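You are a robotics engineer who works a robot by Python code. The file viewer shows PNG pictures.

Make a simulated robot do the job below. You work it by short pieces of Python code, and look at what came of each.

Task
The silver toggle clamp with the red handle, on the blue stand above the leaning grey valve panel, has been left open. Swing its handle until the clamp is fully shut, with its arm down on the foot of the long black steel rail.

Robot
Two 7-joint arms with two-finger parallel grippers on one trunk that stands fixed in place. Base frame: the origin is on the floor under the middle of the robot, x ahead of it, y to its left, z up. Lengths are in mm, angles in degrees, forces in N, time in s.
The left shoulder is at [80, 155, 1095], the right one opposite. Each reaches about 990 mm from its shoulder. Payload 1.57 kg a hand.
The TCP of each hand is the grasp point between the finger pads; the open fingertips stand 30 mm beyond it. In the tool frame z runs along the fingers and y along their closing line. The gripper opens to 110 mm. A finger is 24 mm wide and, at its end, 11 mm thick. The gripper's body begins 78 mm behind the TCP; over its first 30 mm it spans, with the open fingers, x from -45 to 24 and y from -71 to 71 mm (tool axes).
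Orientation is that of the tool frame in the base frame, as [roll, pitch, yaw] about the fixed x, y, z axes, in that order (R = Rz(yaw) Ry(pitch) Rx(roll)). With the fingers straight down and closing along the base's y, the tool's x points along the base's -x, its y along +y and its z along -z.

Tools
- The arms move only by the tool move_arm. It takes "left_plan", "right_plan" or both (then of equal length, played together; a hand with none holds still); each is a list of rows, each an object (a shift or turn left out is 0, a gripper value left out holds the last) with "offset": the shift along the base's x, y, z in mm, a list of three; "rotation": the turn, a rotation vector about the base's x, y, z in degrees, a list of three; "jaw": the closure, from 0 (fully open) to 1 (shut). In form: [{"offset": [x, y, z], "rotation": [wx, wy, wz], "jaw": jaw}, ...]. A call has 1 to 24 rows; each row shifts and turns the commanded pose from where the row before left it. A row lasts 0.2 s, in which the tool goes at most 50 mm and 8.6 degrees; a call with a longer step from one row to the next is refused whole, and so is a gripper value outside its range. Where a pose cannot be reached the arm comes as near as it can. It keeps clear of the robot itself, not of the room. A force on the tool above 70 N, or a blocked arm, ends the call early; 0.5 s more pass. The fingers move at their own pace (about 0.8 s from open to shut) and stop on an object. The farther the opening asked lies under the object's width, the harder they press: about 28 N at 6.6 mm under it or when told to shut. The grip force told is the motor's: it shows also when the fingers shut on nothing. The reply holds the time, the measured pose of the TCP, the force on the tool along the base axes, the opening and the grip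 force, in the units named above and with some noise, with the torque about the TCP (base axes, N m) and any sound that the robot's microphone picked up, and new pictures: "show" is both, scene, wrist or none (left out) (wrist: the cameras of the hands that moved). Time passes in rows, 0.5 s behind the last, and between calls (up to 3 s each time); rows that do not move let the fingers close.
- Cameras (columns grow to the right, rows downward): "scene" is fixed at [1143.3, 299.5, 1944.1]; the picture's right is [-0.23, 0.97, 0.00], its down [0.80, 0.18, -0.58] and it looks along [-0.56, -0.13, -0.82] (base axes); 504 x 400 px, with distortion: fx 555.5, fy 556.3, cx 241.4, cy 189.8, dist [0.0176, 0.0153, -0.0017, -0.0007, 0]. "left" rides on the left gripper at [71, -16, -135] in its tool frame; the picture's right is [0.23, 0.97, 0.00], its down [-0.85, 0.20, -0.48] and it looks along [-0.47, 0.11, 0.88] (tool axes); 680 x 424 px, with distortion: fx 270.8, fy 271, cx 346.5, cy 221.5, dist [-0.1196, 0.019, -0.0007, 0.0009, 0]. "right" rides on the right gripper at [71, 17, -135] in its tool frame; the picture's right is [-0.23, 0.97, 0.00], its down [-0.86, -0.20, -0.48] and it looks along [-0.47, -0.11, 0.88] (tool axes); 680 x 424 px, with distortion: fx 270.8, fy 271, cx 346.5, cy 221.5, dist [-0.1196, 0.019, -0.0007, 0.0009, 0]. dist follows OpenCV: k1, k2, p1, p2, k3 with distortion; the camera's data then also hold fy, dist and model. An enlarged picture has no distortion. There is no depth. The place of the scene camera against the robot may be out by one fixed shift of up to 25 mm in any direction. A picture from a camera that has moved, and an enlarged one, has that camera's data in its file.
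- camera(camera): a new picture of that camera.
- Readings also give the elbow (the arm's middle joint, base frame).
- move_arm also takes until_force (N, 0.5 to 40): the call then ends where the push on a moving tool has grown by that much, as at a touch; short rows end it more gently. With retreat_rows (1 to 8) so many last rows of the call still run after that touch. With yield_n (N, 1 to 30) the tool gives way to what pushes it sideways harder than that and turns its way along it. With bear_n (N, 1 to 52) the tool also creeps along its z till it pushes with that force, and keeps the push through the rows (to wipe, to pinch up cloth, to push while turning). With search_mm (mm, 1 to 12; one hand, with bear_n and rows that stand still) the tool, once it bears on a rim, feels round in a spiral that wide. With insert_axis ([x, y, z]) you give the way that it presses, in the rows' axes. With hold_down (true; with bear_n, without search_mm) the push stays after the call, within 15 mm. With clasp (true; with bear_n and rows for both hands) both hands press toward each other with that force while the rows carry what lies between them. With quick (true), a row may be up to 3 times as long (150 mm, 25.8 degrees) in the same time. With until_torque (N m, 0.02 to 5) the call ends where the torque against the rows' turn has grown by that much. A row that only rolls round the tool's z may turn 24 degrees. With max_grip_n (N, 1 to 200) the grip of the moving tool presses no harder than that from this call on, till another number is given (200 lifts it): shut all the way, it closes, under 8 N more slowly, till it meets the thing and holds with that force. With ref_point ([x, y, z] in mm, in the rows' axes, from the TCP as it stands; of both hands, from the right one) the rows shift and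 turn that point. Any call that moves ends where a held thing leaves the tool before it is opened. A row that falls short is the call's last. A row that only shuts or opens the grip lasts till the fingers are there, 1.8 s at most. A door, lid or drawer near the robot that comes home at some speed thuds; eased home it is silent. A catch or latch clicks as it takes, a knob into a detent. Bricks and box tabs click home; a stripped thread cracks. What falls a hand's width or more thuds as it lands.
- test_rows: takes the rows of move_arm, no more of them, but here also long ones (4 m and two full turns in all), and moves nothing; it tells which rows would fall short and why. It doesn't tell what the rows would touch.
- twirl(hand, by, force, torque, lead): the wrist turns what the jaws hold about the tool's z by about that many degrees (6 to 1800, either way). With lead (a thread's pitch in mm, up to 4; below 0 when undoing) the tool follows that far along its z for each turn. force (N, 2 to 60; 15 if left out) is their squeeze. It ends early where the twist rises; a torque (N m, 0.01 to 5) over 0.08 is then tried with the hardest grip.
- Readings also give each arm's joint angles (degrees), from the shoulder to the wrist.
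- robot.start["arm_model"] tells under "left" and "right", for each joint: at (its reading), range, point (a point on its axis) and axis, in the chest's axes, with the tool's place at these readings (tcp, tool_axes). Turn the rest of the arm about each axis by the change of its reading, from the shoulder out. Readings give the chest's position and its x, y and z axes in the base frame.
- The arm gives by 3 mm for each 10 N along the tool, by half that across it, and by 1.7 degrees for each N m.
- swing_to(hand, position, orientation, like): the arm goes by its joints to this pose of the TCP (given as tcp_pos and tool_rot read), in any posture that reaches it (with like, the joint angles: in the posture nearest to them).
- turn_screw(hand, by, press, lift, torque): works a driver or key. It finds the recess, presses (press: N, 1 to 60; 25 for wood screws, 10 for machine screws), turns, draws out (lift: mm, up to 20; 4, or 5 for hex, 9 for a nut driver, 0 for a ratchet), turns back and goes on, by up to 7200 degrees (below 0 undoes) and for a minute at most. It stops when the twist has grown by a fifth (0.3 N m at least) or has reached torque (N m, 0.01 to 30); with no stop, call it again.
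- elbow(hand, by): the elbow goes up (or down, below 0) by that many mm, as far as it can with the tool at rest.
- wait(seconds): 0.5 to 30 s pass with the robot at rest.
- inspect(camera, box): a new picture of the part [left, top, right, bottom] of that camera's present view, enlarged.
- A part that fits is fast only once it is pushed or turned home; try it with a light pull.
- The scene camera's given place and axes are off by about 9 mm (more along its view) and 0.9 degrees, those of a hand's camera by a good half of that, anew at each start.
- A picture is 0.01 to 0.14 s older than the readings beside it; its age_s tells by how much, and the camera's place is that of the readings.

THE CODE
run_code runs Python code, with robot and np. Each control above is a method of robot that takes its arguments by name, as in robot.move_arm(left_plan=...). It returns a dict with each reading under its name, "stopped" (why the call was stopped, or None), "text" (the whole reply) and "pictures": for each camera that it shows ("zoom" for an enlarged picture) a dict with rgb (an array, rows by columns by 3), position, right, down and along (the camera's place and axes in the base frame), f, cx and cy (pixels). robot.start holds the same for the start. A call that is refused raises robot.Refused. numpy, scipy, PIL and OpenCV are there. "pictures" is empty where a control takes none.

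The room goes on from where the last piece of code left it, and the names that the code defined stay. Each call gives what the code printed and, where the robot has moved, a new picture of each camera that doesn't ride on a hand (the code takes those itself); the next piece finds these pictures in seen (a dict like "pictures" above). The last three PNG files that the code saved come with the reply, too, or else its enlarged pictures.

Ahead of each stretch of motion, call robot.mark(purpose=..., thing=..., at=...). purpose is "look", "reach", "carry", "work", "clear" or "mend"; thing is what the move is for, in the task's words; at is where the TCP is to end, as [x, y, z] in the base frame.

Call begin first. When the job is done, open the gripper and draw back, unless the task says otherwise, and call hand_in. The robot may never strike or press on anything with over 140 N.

Request:
begin()

```text
The code runs in /workdir/runs/start0.
t: 0.0
left_tcp_pos: [536.3, 425.7, 1214.8]
left_tool_rot: [-179.9, -0.1, -179.9]
left_contact_force: [0.6, 0.4, -0.6]
left_torque: [0.0, 0.02, -0.01]
left_width: 110.1
left_grasp_force: 0.1
left_joint angles: [24.9, 16.7, 0.1, 73.2, -8.3, 86.1, -24.5]
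left_elbow: [217.8, 274.1, 1442.3]
right_tcp_pos: [632.7, -97.0, 1181.2]
right_tool_rot: [180.0, 0.0, 180.0]
right_contact_force: [-0.2, -0.6, -0.4]
right_torque: [0.01, 0.0, 0.02]
right_width: 110.2
right_grasp_force: 0.0
right_joint angles: [-12.0, 26.4, -1.1, 72.5, -8.6, 82.7, 12.3]
right_elbow: [284.5, -165.6, 1433.6]
chest position: [84.5, 1.1, 1093.5]
chest axes: [[1.0, -0.0004, -0.0032], [0.0004, 1.0, -0.0007], [0.0032, 0.0007, 1.0]]
at 0 s; pictures: scene
```

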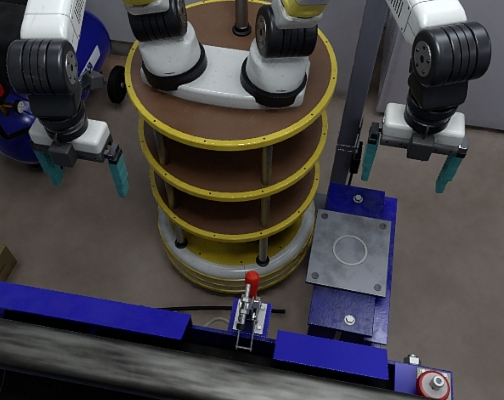

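```python
print(robot.start.keys())
print(robot.start['text'])
print(robot.start['arm_model'])
from PIL import Image
r=robot.inspect(camera='scene',box=[205,260,295,360])
print(r['text'])
z=r['pictures']['zoom']; print({k:v for k,v in z.items() if k!='rgb'}, z['rgb'].shape)
Image.fromarray(z['rgb']).save('z.png')
for c in ['left','right']:
    r=robot.camera(camera=c); p=r['pictures'][c]
    print({k:v for k,v in p.items() if k!='rgb'})
    Image.fromarray(p['rgb']).save(c+'.png')
    globals()['p0_'+c]=p
```

```text
dict_keys(['stopped', 'text', 't', 'left_tcp_pos', 'left_tool_rot', 'left_contact_force', 'left_torque', 'left_width', 'left_grasp_force', 'left_joint angles', 'left_elbow', 'right_tcp_pos', 'right_tool_rot', 'right_contact_force', 'right_torque', 'right_width', 'right_grasp_force', 'right_joint angles', 'right_elbow', 'chest position', 'chest axes', 'pictures', 'arm_model'])
t: 0.0
left_tcp_pos: [536.3, 425.7, 1214.8]
left_tool_rot: [-179.9, -0.1, -179.9]
left_contact_force: [0.6, 0.4, -0.6]
left_torque: [0.0, 0.02, -0.01]
left_width: 110.1
left_grasp_force: 0.1
left_joint angles: [24.9, 16.7, 0.1, 73.2, -8.3, 86.1, -24.5]
left_elbow: [217.8, 274.1, 1442.3]
right_tcp_pos: [632.7, -97.0, 1181.2]
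right_tool_rot: [180.0, 0.0, 180.0]
right_contact_force: [-0.2, -0.6, -0.4]
right_torque: [0.01, 0.0, 0.02]
right_width: 110.2
right_grasp_force: 0.0
right_joint angles: [-12.0, 26.4, -1.1, 72.5, -8.6, 82.7, 12.3]
right_elbow: [284.5, -165.6, 1433.6]
chest position: [84.5, 1.1, 1093.5]
chest axes: [[1.0, -0.0004, -0.0032], [0.0004, 1.0, -0.0007], [0.0032, 0.0007, 1.0]]
{'left': {'at': [24.9, 16.73, 0.13, 73.24, -8.32, 86.09, -24.53], 'range': [[-129.0, 129.0], [-84.0, 118.0], [-147.0, 147.0], [2.0, 147.0], [-164.0, 164.0], [-115.0, 115.0], [-172.0, 172.0]], 'point': [[-3.1, 130.4, -147.6], [-3.5, 154.2, 0.5], [26.8, 186.2, 109.6], [131.2, 274.2, 350.8], [232.1, 326.4, 381.9], [446.9, 424.3, 367.0], [447.3, 424.4, 297.0]], 'axis': [[-0.0032, 0.1586, 0.9873], [-0.4206, 0.8955, -0.1452], [-0.2581, -0.2716, -0.9272], [-0.4187, 0.8963, -0.146], [-0.9081, -0.4139, 0.063], [-0.4148, 0.9099, -0.0016], [-0.0055, -0.0007, 1.0]], 'slides': [False, False, False, False, False, False, False], 'tcp': [448.2, 424.5, 124.0], 'tool_axes': [[-1.0, 0.0004, -0.0055], [0.0004, 1.0, 0.0007], [0.0055, 0.0007, -1.0]]}, 'right': {'at': [-11.99, 26.45, -1.07, 72.49, -8.62, 82.72, 12.25], 'range': [[-129.0, 129.0], [-84.0, 118.0], [-147.0, 147.0], [2.0, 147.0], [-164.0, 164.0], [-115.0, 115.0], [-172.0, 172.0]], 'point': [[-3.1, -131.8, -147.8], [-3.5, -155.8, 0.3], [47.4, -161.9, 106.2], [200.1, -167.0, 337.5], [313.8, -148.3, 361.9], [543.3, -98.6, 333.5], [543.7, -98.5, 263.5]], 'axis': [[0.0032, 0.16, -0.9871], [-0.2082, 0.9656, 0.1558], [0.4327, -0.0519, 0.9], [-0.1918, 0.9702, 0.1482], [0.9703, 0.2101, -0.1201], [-0.2117, 0.9773, -0.0006], [0.0066, 0.0008, -1.0]], 'slides': [False, False, False, False, False, False, False], 'tcp': [544.9, -98.4, 90.5], 'tool_axes': [[-1.0, 0.0005, -0.0066], [0.0005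, 1.0, 0.0008], [0.0066, 0.0008, -1.0]]}}
3.96 times; it has an f, cx and cy of its own
{'position': array([1143.3,  299.5, 1944.1]), 'right': array([-0.2253,  0.9743,  0.    ]), 'down': array([ 0.7962,  0.1841, -0.5763]), 'along': array([-0.5615, -0.1298, -0.8172]), 'f': 2201.7, 'cx': 217.8, 'cy': -278.0, 'age_s': 0.049} (396, 504, 3)
{'position': array([ 464.4,  408. , 1351.5]), 'right': array([-2.259e-01,  9.741e-01, -7.000e-04]), 'down': array([0.8561, 0.1989, 0.4771]), 'along': array([ 0.4649,  0.1072, -0.8788]), 'f': 270.8, 'cx': 346.5, 'cy': 221.5, 'fy': 271.0, 'dist': array([-0.1196,  0.019 , -0.0007,  0.0009,  0.    ]), 'model': 'radial', 'age_s': 0.049}
{'position': array([ 562.3,  -78.8, 1316.8]), 'right': array([ 2.279e-01,  9.736e-01, -1.000e-04]), 'down': array([ 0.8546, -0.2   ,  0.4793]), 'along': array([ 0.4667, -0.1094, -0.8777]), 'f': 270.8, 'cx': 346.5, 'cy': 221.5, 'fy': 271.0, 'dist': array([-0.1196,  0.019 , -0.0007,  0.0009,  0.    ]), 'model': 'radial', 'age_s': 0.051}
at 0 s; pictures: z.png, left.png, right.png
```

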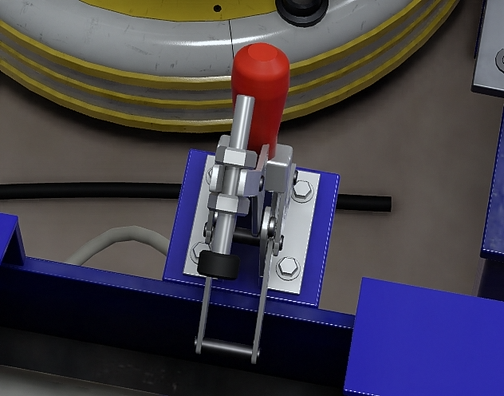

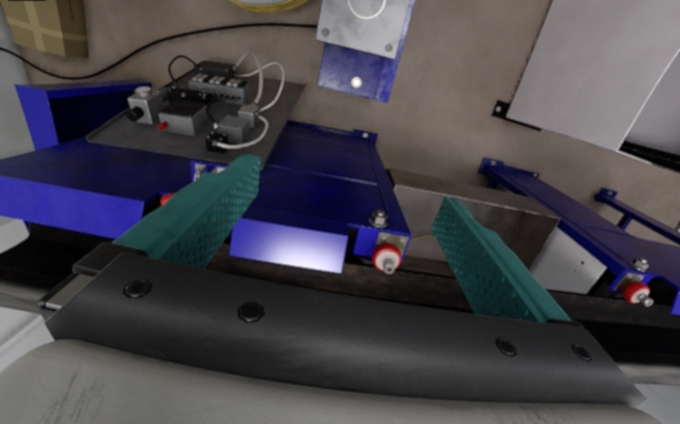

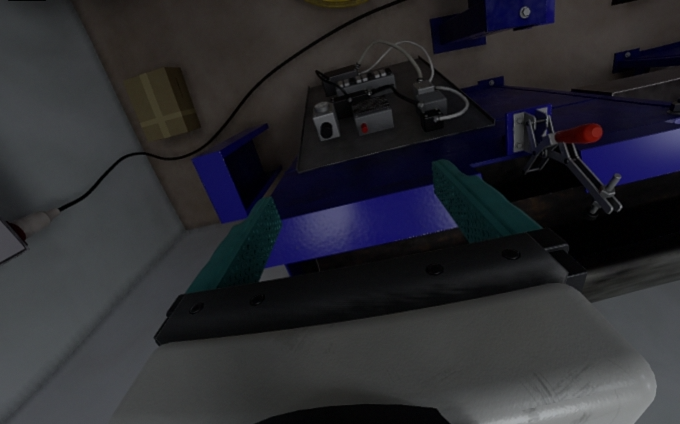

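```python
def zoom(cam,box,name):
    r=robot.inspect(camera=cam,box=box); z=r['pictures']['zoom']
    print(r['text'],{k:v for k,v in z.items() if k!='rgb'}, z['rgb'].shape)
    im=Image.fromarray(z['rgb']); im.resize((im.width*2,im.height*2),Image.LANCZOS).save(name+'.png')
    return z
zr0=zoom('right',[480,95,660,225],'zr')
zs0=zoom('scene',[215,265,295,355],'zs')
zl0=zoom('left',[130,140,270,230],'zl')
```

```text
2.71 times; it has an f, cx and cy of its own {'position': array([ 562.3,  -78.8, 1316.8]), 'right': array([ 2.279e-01,  9.736e-01, -1.000e-04]), 'down': array([ 0.8546, -0.2   ,  0.4793]), 'along': array([ 0.4667, -0.1094, -0.8777]), 'f': 733.8, 'cx': -356.9, 'cy': 411.0, 'age_s': 0.051} (423, 680, 3)
4.41 times; it has an f, cx and cy of its own {'position': array([1143.3,  299.5, 1944.1]), 'right': array([-0.2253,  0.9743,  0.    ]), 'down': array([ 0.7962,  0.1841, -0.5763]), 'along': array([-0.5615, -0.1298, -0.8172]), 'f': 2447.1, 'cx': 191.9, 'cy': -331.1, 'age_s': 0.049} (396, 504, 3)
4.21 times; it has an f, cx and cy of its own {'position': array([ 464.4,  408. , 1351.5]), 'right': array([-2.259e-01,  9.741e-01, -7.000e-04]), 'down': array([0.8561, 0.1989, 0.4771]), 'along': array([ 0.4649,  0.1072, -0.8788]), 'f': 1140.9, 'cx': 1005.8, 'cy': 380.4, 'age_s': 0.049} (423, 680, 3)
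at 0 s; pictures: zr.png, zs.png, zl.png
```

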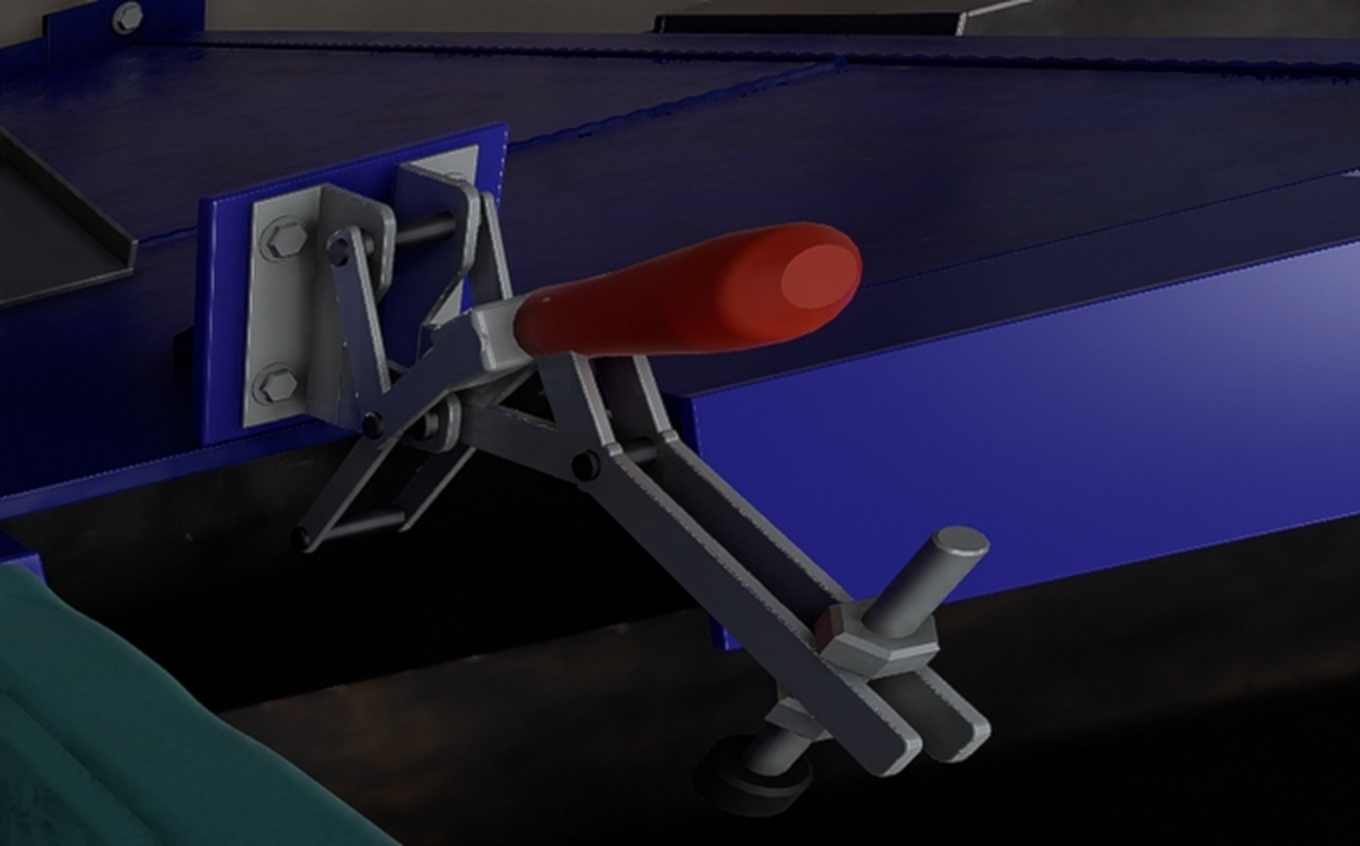

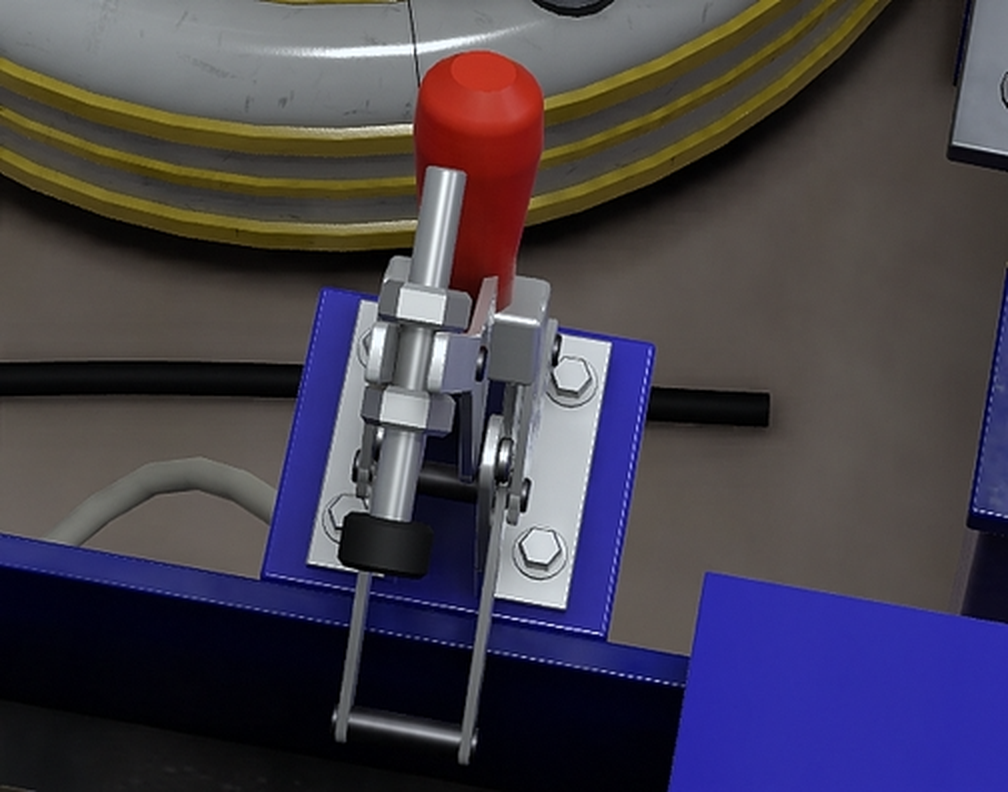

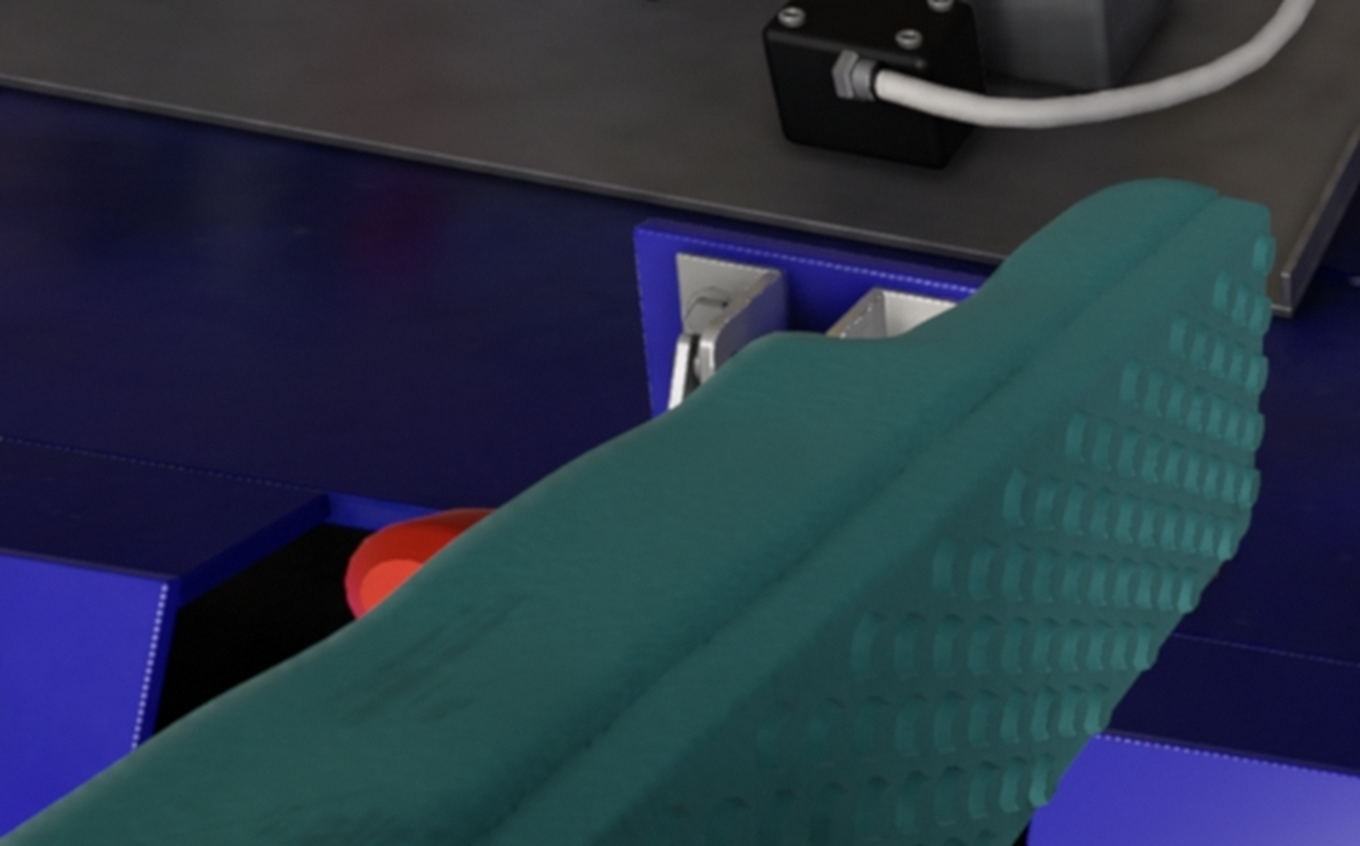

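```python
def ray(z,u,v,s=2):
    u=(u+0.5)/s-0.5; v=(v+0.5)/s-0.5
    d=np.array(z['right'])*(u-z['cx'])/z['f']+np.array(z['down'])*(v-z['cy'])/z['f']+np.array(z['along'])
    return np.array(z['position'],float), d/np.linalg.norm(d)
def tri(*rays):
    A=np.zeros((3,3));b=np.zeros(3)
    for o,d in rays:
        M=np.eye(3)-np.outer(d,d);A+=M;b+=M@o
    p=np.linalg.solve(A,b)
    return p,[round(float(np.linalg.norm(np.cross(p-o,d))),1) for o,d in rays]
pts={'handle top':((819,276),(483,73)),
'spindle end':((961,541),(446,170)),
'pad':((752,775),(386,543)),
'far pin R':((301,538),(337,717)),
'far pin L':((410,520),(474,742)),
'blue plate near R':((203,198),(322,289)),
'blue plate near L':((507,124),(655,344)),
'blue plate far R':((199,445),(263,578)),
'base near R':((253,202),(361,300)),
'base near L':((478,146),(611,343)),
'base far R':((243,427),(307,564)),
'bolt far R':((277,383),(345,515)),
'arm tip R':((905,760),(380,352)),
'arm tip L':((978,745),(440,362)),
'link-handle pin R':((371,424),(356,465)),
}
for k,(a,b) in pts.items():
    p,e=tri(ray(zr0,*a),ray(zs0,*b)); print(k,p.round(1),e)
zr1=zoom('right',[500,100,590,180],'zr1')
zr2=zoom('right',[545,115,635,220],'zr2')
zs1=zoom('scene',[150,260,350,400],'zs1')
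```

```text
handle top [ 677.6  213.6 1002. ] [0.2, 0.2]
spindle end [ 721.   214.6 1043.2] [0.1, 0.1]
pad [ 788.8  217.4 1012.9] [0.6, 0.6]
far pin R [775.  202.4 865.1] [1.1, 1.1]
far pin L [775.1 233.6 868.1] [1.6, 1.6]
blue plate near R [667.9 173.7 849.6] [0.6, 0.6]
blue plate near L [666.1 254.6 854.2] [0.9, 0.9]
blue plate far R [742.3 176.8 851.2] [1.3, 1.3]
base near R [671.1 184.4 855.9] [0.3, 0.3]
base near L [669.5 244.7 857.9] [0.7, 0.7]
base far R [738.  186.8 855.9] [0.7, 0.7]
bolt far R [725.5 193.4 859.4] [0.2, 0.2]
arm tip R [ 764.9  210.9 1049.5] [0.3, 0.3]
arm tip L [ 764.3  223.1 1050.2] [0.1, 0.1]
link-handle pin R [729.  196.8 899.2] [0.5, 0.5]
4.47 times; it has an f, cx and cy of its own {'position': array([ 562.3,  -78.8, 1316.8]), 'right': array([ 2.279e-01,  9.736e-01, -1.000e-04]), 'down': array([ 0.8546, -0.2   ,  0.4793]), 'along': array([ 0.4667, -0.1094, -0.8777]), 'f': 1211.3, 'cx': -636.6, 'cy': 616.3, 'age_s': 0.051} (423, 680, 3)
3.43 times; it has an f, cx and cy of its own {'position': array([ 562.3,  -78.8, 1316.8]), 'right': array([ 2.279e-01,  9.736e-01, -1.000e-04]), 'down': array([ 0.8546, -0.2   ,  0.4793]), 'along': array([ 0.4667, -0.1094, -0.8777]), 'f': 930.0, 'cx': -605.9, 'cy': 428.3, 'age_s': 0.051} (423, 680, 3)
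2.52 times; it has an f, cx and cy of its own {'position': array([1143.3,  299.5, 1944.1]), 'right': array([-0.2253,  0.9743,  0.    ]), 'down': array([ 0.7962,  0.1841, -0.5763]), 'along': array([-0.5615, -0.1298, -0.8172]), 'f': 1400.4, 'cx': 230.1, 'cy': -134.6, 'age_s': 0.049} (396, 504, 3)
at 0 s; pictures: zr1.png, zr2.png, zs1.png
```

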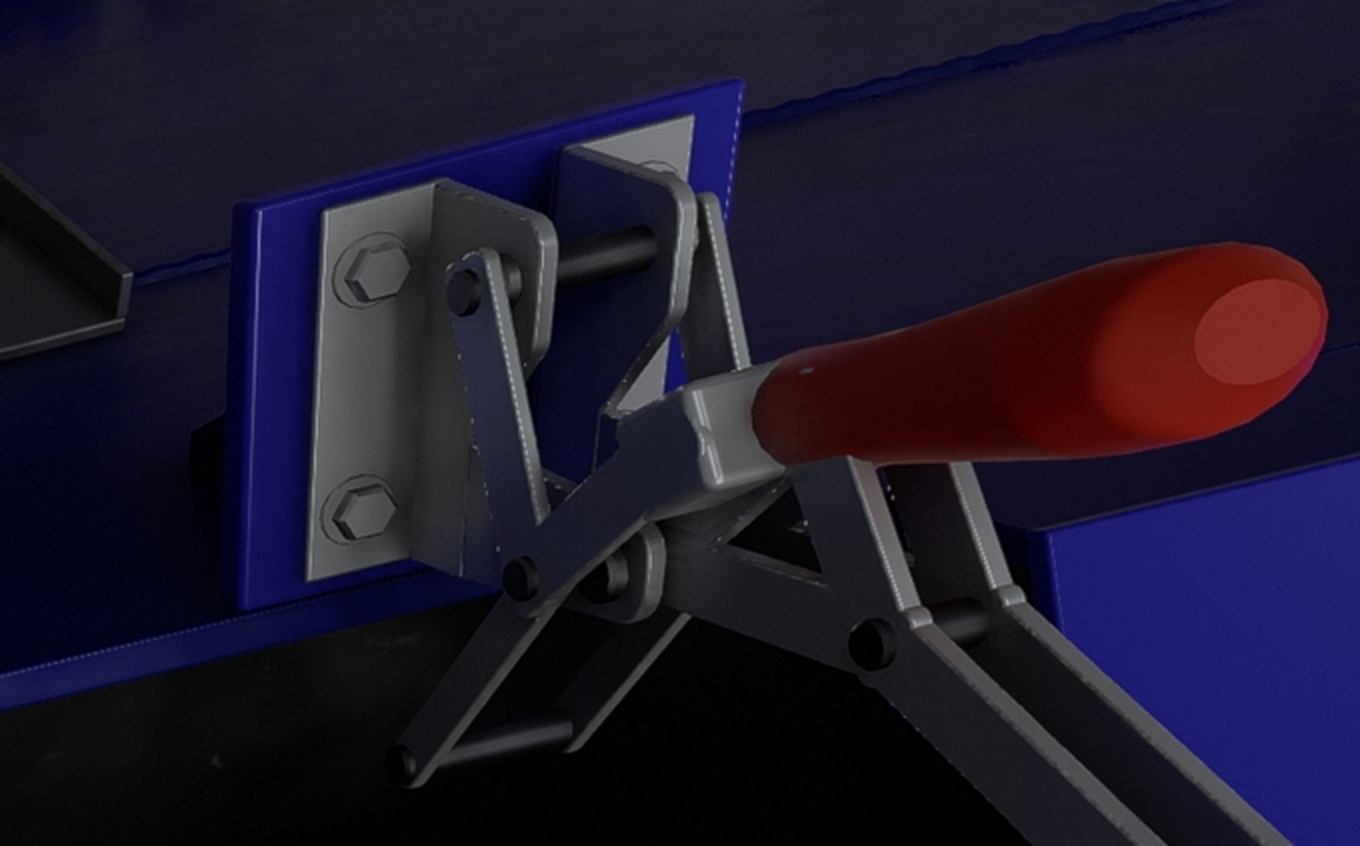

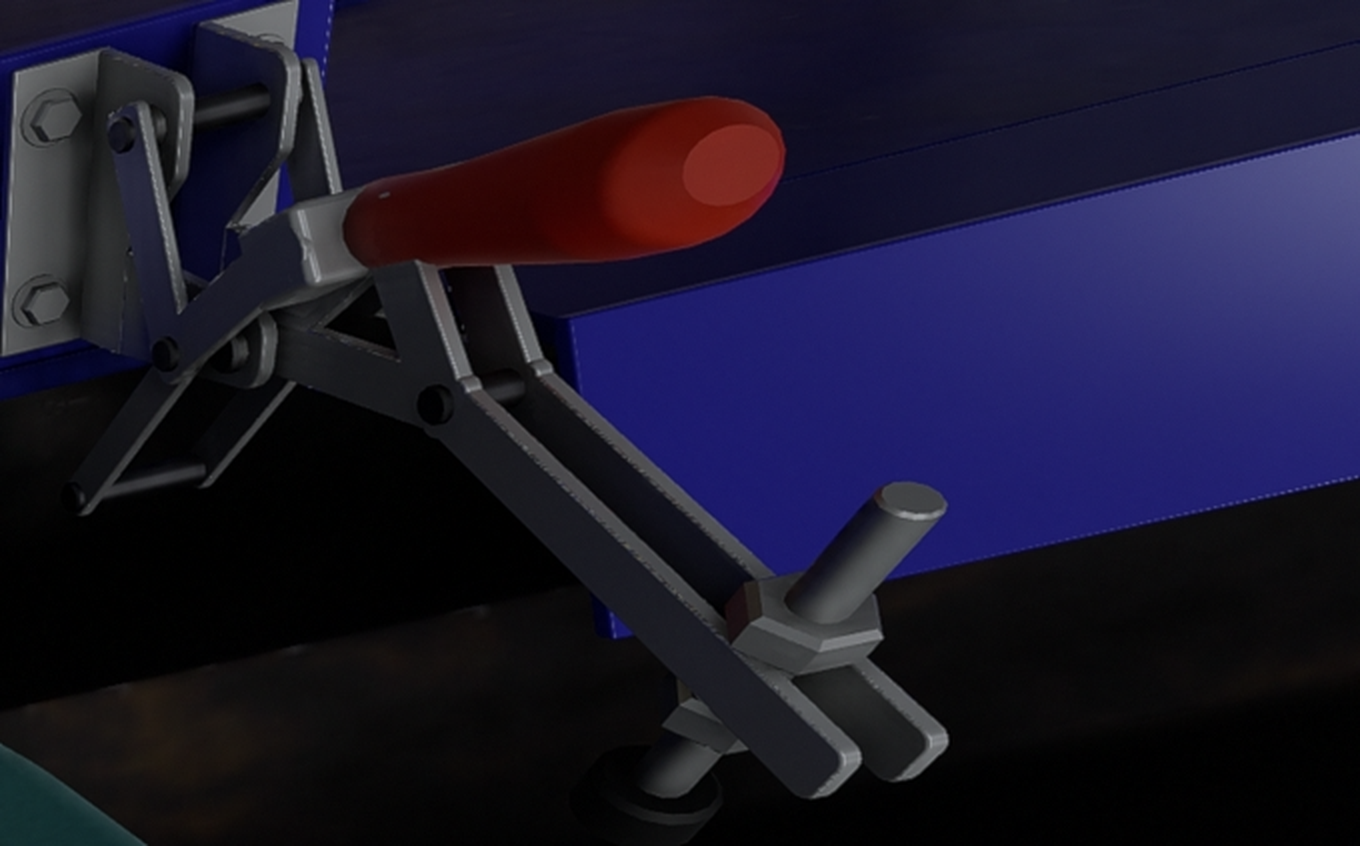

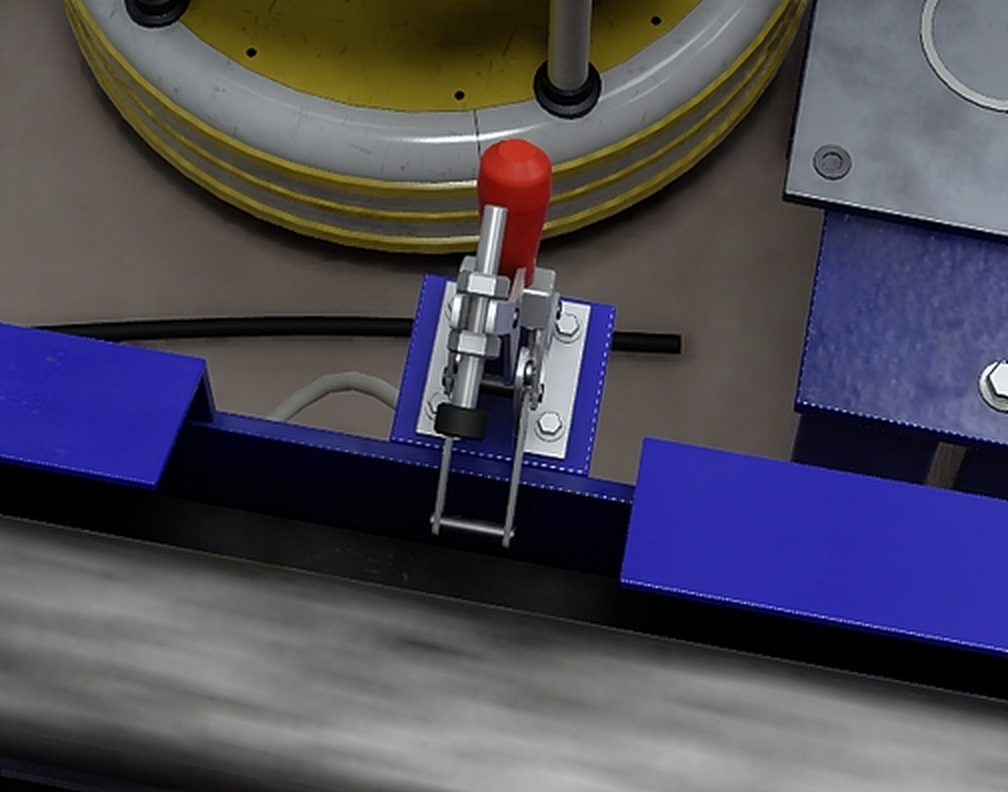

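```python
import cv2
yaw=np.radians(2.0)
O=np.array([704,215.5,856.5])
ex=np.array([np.cos(yaw),np.sin(yaw),0]);ey=np.array([-np.sin(yaw),np.cos(yaw),0]);ez=np.array([0,0,1.])
def onplane(z,u,v,off,s=2):
    o,d=ray(z,u,v,s); t=((O+off*ey-o)@ey)/(d@ey); p=o+t*d; return p
def proj(z,P):
    P=np.asarray(P,float)-z['position']
    w=P@z['along']; return np.stack([z['f']*(P@z['right'])/w+z['cx'],z['f']*(P@z['down'])/w+z['cy']],-1)
for k,(uv,off) in {'A':((464,292),-19),'B':((519,579),-19),'D':((600,578),-13),'E':((871,643),-9),'F':((400,765),-16)}.items():
    p=onplane(zr1,*uv,off); q=p-2*off*ey
    print(k,p.round(1),(proj(zs0,p)*2+.5).round(),(proj(zs0,q)*2+.5).round())
def rect(z,off,name,xr=(-70,110),zr=(-10,210),S=5,g=0.55):
    xs=np.arange(xr[0],xr[1],1/S);zs=np.arange(zr[1],zr[0],-1/S)
    X,Z=np.meshgrid(xs,zs)
    P=O+X[...,None]*ex+Z[...,None]*ez+off*ey
    uv=proj(z,P).astype(np.float32)
    im=cv2.remap(z['rgb'],uv[...,0],uv[...,1],cv2.INTER_CUBIC)
    im=(255*(im/255.)**g).astype(np.uint8)
    for x in range(int(np.ceil(xr[0]/20)*20),xr[1],20):
        u=int((x-xr[0])*S);cv2.line(im,(u,0),(u,im.shape[0]),(90,140,90),1);cv2.putText(im,str(x),(u+2,14),0,.5,(255,255,0))
    for zz in range(int(np.ceil(zr[0]/20)*20),zr[1],20):
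        v=int((zr[1]-zz)*S);cv2.line(im,(0,v),(im.shape[1],v),(90,140,90),1);cv2.putText(im,str(zz),(2,v-2),0,.5,(255,255,0))
    Image.fromarray(im).save(name+'.png')
rect(zr0,-7,'r7')
rect(zr1,-16,'r16',zr=(-10,150),S=6)
zs2=zoom('scene',[222,285,282,345],'zs2')
```

```text
A [685.2 195.8 878.2] [394. 326.] [554. 355.]
B [730.4 197.4 898.2] [356. 474.] [522. 505.]
D [728.9 203.4 909.2] [383. 455.] [498. 476.]
E [726.7 207.3 961.5] [403. 354.] [486. 369.]
F [776.6 202.  863.7] [329. 728.] [469. 754.]
6.61 times; it has an f, cx and cy of its own {'position': array([1143.3,  299.5, 1944.1]), 'right': array([-0.2253,  0.9743,  0.    ]), 'down': array([ 0.7962,  0.1841, -0.5763]), 'along': array([-0.5615, -0.1298, -0.8172]), 'f': 3670.7, 'cx': 181.9, 'cy': -628.7, 'age_s': 0.049} (396, 504, 3)
at 0 s; pictures: r7.png, r16.png, zs2.png
```

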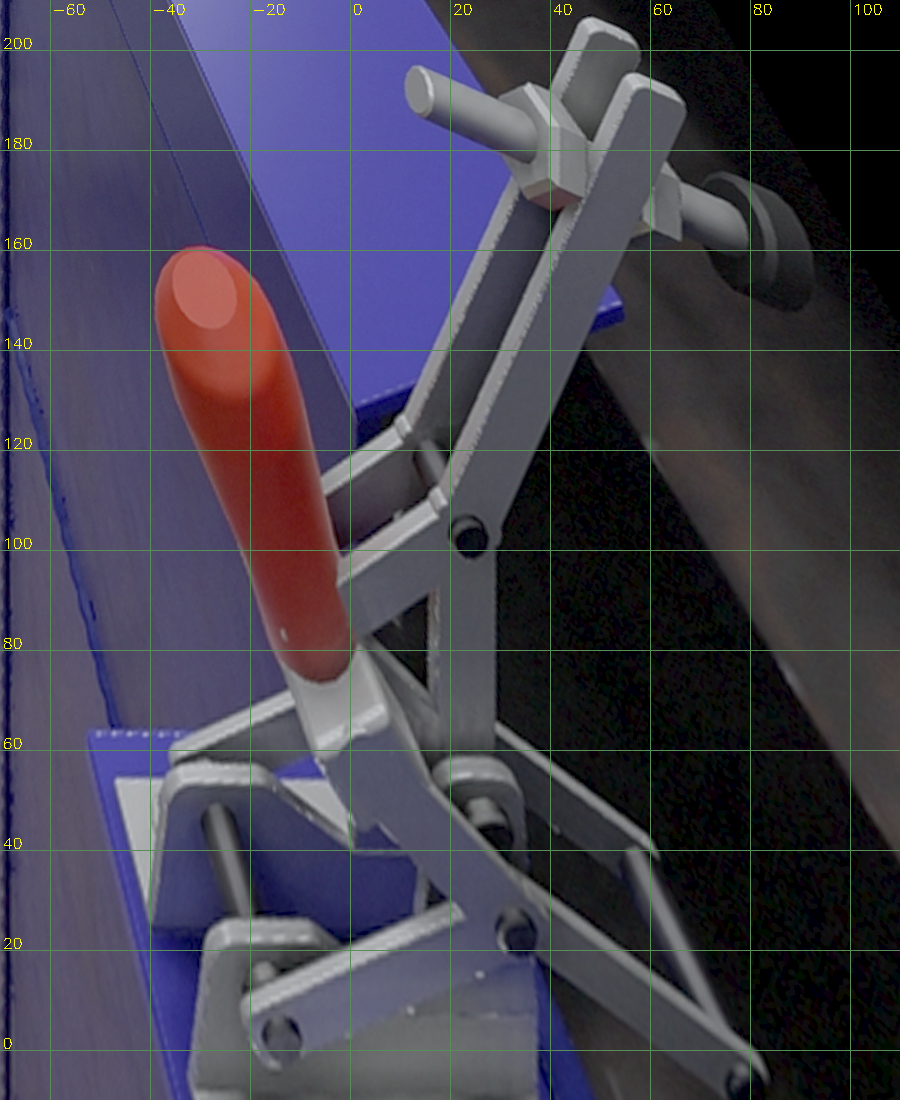

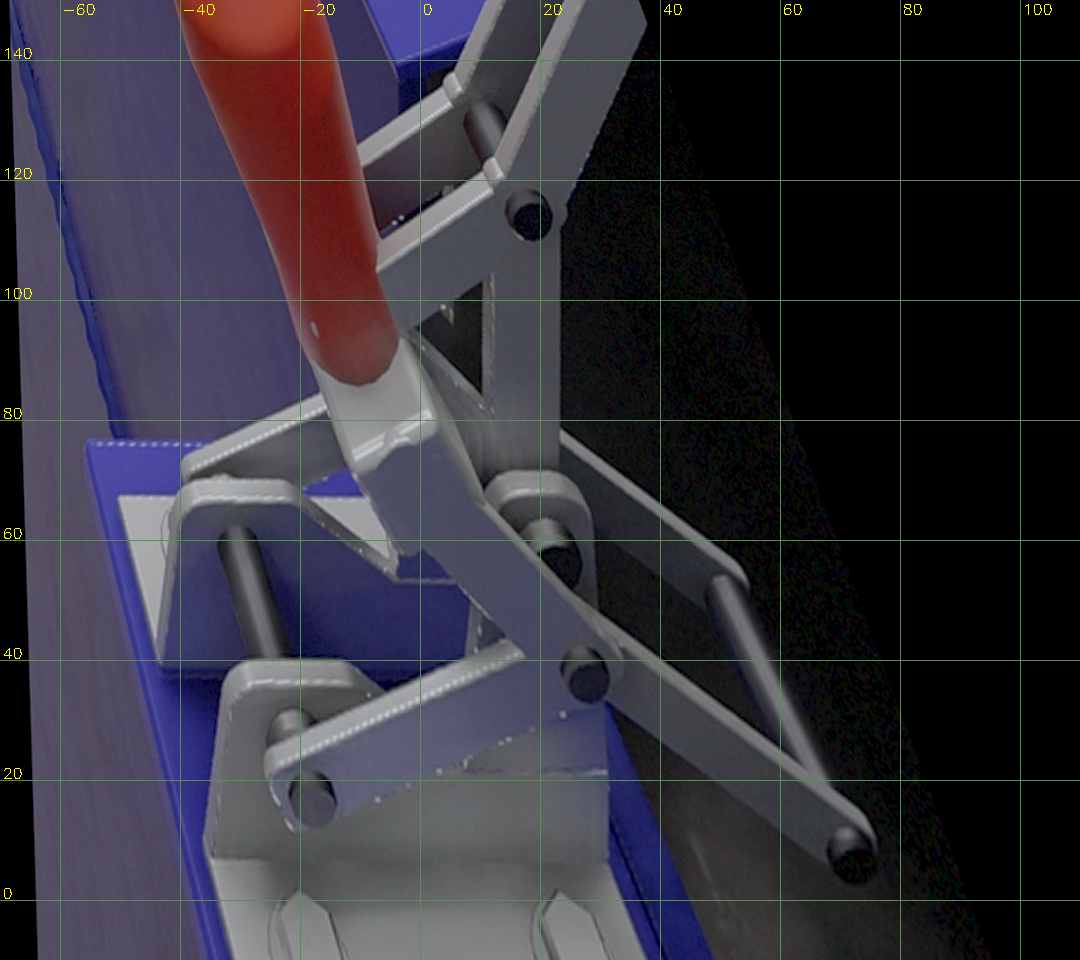

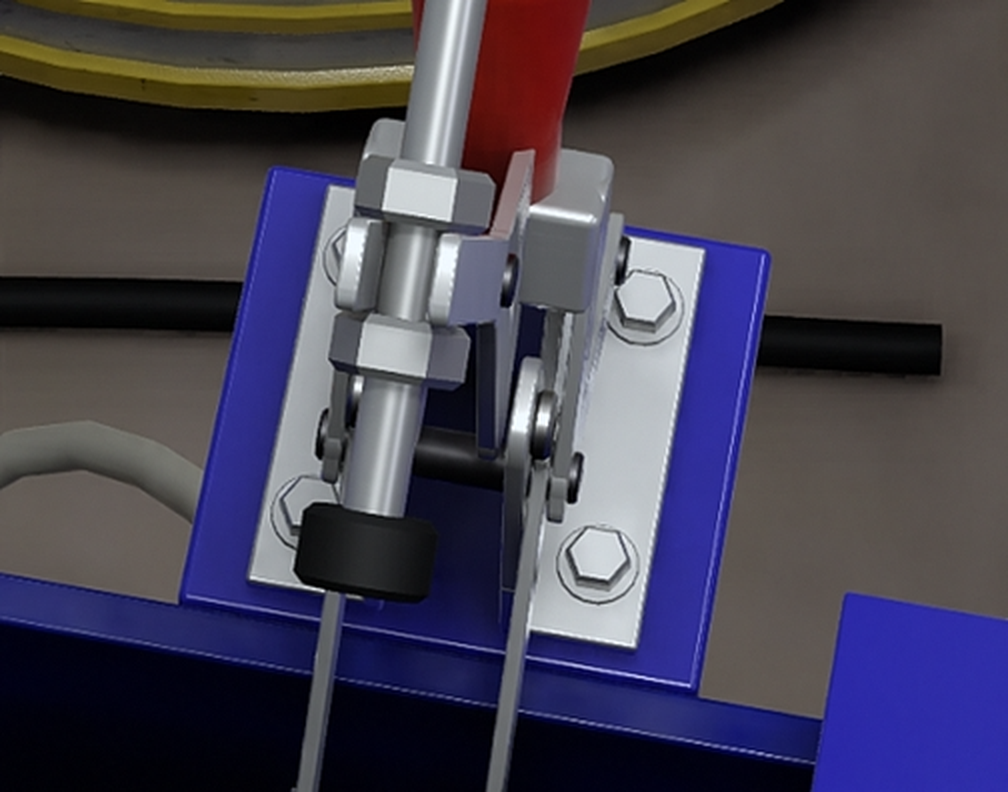

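```python
from scipy.spatial.transform import Rotation as Rot
for k,a,b,c in [('blue near R',(203,198),(322,289),(636,230)),('base near R',(253,202),(361,300),(677,255)),('handle top',(819,276),(483,73),(402,592))]:
    print(k,tri(ray(zr0,*a),ray(zs0,*b),ray(zl0,*c)),tri(ray(zr0,*a),ray(zl0,*c)))
def Rtool(alpha,yw=2.0):
    return Rot.from_euler('z',yw,degrees=True)*Rot.from_euler('y',-alpha,degrees=True)*Rot.from_euler('xyz',[180,0,180],degrees=True)
def cur(r): return np.array(r['left_tcp_pos'],float),Rot.from_euler('xyz',r['left_tool_rot'],degrees=True)
def rows_from(poses,p,R,jaws=None):
    rows=[]
    for i,(q,Q) in enumerate(poses):
        row={'offset':[float(x) for x in q-p],'rotation':[float(x) for x in (Q*R.inv()).as_rotvec(degrees=True)]}
        if jaws is not None and jaws[i] is not None: row['jaw']=float(jaws[i])
        rows.append(row);p,R=q,Q
    return rows
A=O-19.5*ex+22*ez
top=np.array([677.6,213.6,1002.])
for a0 in (18,10):
    hax=-np.sin(np.radians(18))*ex+np.cos(np.radians(18))*ez
    G=top-16*hax
    poses=[(top+90*hax,Rtool(a0)),(G,Rtool(a0))]
    for th in range(6,73,6):
        Q=Rot.from_rotvec(-th*ey,degrees=True); poses.append((A+Q.apply(G-A),Q*Rtool(a0)))
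    p,R=cur(robot.start)
    print(robot.test_rows(left_plan=rows_from(poses,p,R))['text'])
```

```text
blue near R (array([665.714976  , 163.88925424, 865.62435736]), [1.3, 14.1, 14.1]) (array([658.99388081, 156.55662763, 879.02371334]), [2.6, 2.6])
base near R (array([668.29967828, 174.43755579, 870.32297194]), [1.3, 13.9, 14.4]) (array([661.36450753, 167.09707999, 883.76312002]), [3.3, 3.3])
handle top (array([ 674.5874765 ,  202.68210932, 1013.45778755]), [1.4, 14.0, 13.8]) (array([ 668.16376756,  193.62572344, 1022.64602353]), [1.7, 1.7])
every row is in reach
every row is in reach
at 0 s; pictures: scene
```

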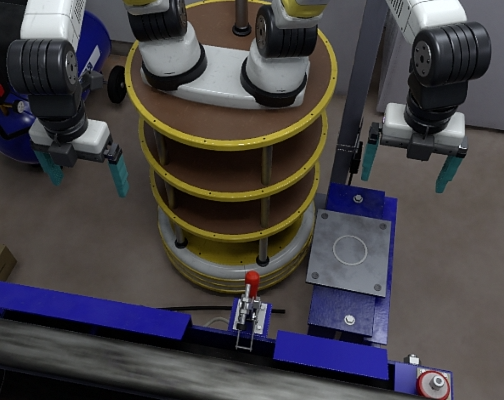

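```python
from scipy.spatial.transform import Slerp
def ease(n):
    t=np.arange(1,n+1)/n; return t*t*(3-2*t)
def line(p,R,q,Q,n):
    s=ease(n); rv=(Q*R.inv()).as_rotvec()
    return [(p+(q-p)*k,Rot.from_rotvec(rv*k)*R) for k in s]
top=np.array([669,196,1020.])
pre=top+100*hax
p,R=cur(robot.start)
poses=line(p,R,pre,Rtool(18),10)
robot.mark(purpose='reach',thing='red handle of the toggle clamp',at=[float(x) for x in pre])
r=robot.move_arm(left_plan=rows_from(poses,p,R,jaws=list(0.4*ease(10))),show='wrist')
print(r['text'])
p1=r['pictures']['left']; Image.fromarray(p1['rgb']).resize((1360,848),Image.LANCZOS).save('left.png')
Image.fromarray(robot.camera(camera='right')['pictures']['right']['rgb']).resize((1360,848),Image.LANCZOS).save('right.png')
```

```text
t: 3.0
left_tcp_pos: [636.4, 193.7, 1117.2]
left_tool_rot: [-179.9, 17.9, -178.2]
left_contact_force: [0.5, 0.0, 0.1]
left_torque: [0.02, 0.0, 0.0]
left_width: 67.1
left_grasp_force: 0.1
left_joint angles: [4.3, 16.0, 5.8, 98.6, -15.0, 48.1, 9.7]
left_elbow: [225.1, 218.6, 1457.5]
right_tcp_pos: [632.5, -97.2, 1181.0]
right_tool_rot: [180.0, -0.1, 180.0]
right_contact_force: [0.4, 0.0, -0.3]
right_torque: [0.01, -0.01, 0.01]
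right_width: 110.2
right_grasp_force: 0.1
right_joint angles: [-12.0, 26.4, -1.1, 72.5, -8.6, 82.8, 12.3]
right_elbow: [284.5, -165.6, 1433.6]
left joints allow a turn about the tool's z of: [220.0, -220.0]
chest position: [84.6, 0.7, 1093.5]
chest axes: [[1.0, 0.0, -0.0033], [0.0, 1.0, -0.0003], [0.0033, 0.0003, 1.0]]
at 3 s; pictures: scene, left.png, right.png
```

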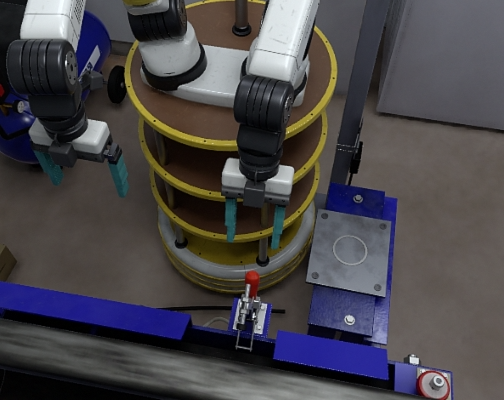

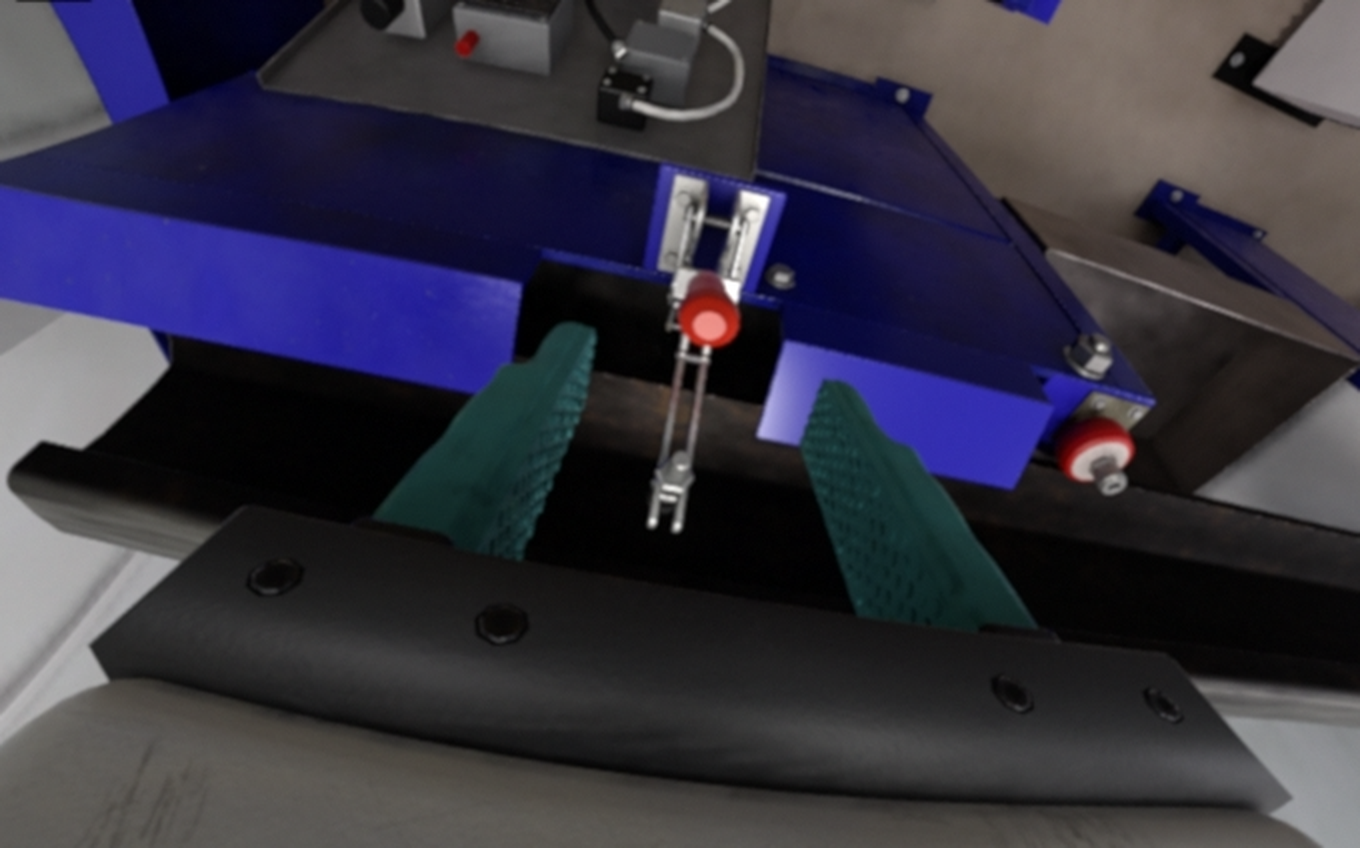

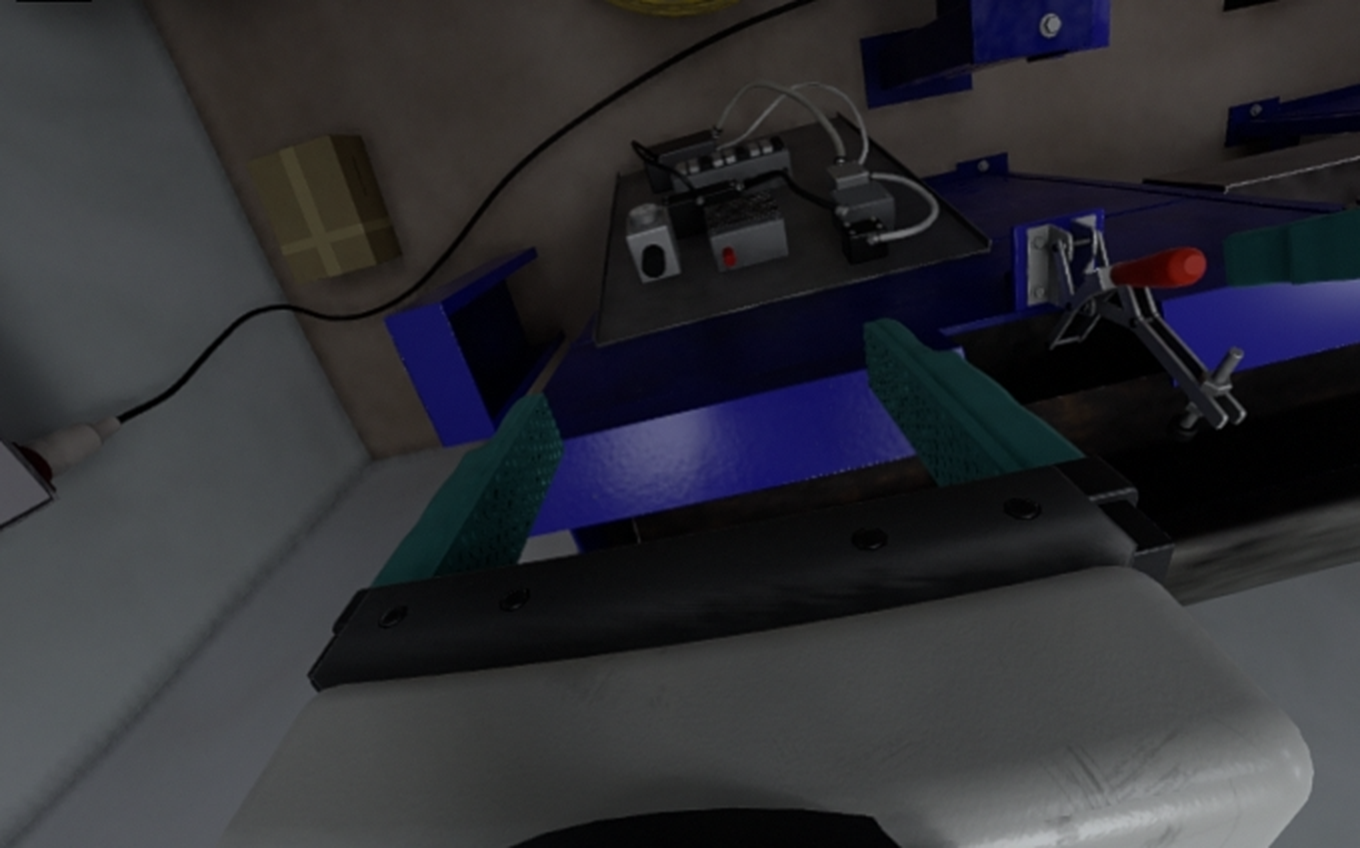

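```python
zl1=zoom('left',[300,75,420,185],'zl1')
zl2=zoom('left',[260,140,450,280],'zl2')
zs3=zoom('scene',[195,190,315,340],'zs3')
```

```text
3.64 times; it has an f, cx and cy of its own {'position': array([ 527.4,  174. , 1223.1]), 'right': array([-0.247 ,  0.9663, -0.072 ]), 'down': array([0.6583, 0.2219, 0.7193]), 'along': array([ 0.7111,  0.1303, -0.691 ]), 'f': 985.1, 'cx': 288.6, 'cy': 556.3, 'age_s': 0.049} (423, 680, 3)
2.95 times; it has an f, cx and cy of its own {'position': array([ 527.4,  174. , 1223.1]), 'right': array([-0.247 ,  0.9663, -0.072 ]), 'down': array([0.6583, 0.2219, 0.7193]), 'along': array([ 0.7111,  0.1303, -0.691 ]), 'f': 798.6, 'cx': 313.6, 'cy': 246.8, 'age_s': 0.049} (423, 680, 3)
2.64 times; it has an f, cx and cy of its own {'position': array([1143.3,  299.5, 1944.1]), 'right': array([-0.2253,  0.9743,  0.    ]), 'down': array([ 0.7962,  0.1841, -0.5763]), 'along': array([-0.5615, -0.1298, -0.8172]), 'f': 1466.6, 'cx': 215.9, 'cy': -0.6, 'age_s': 0.049} (396, 504, 3)
at 3 s; pictures: zl1.png, zl2.png, zs3.png
```

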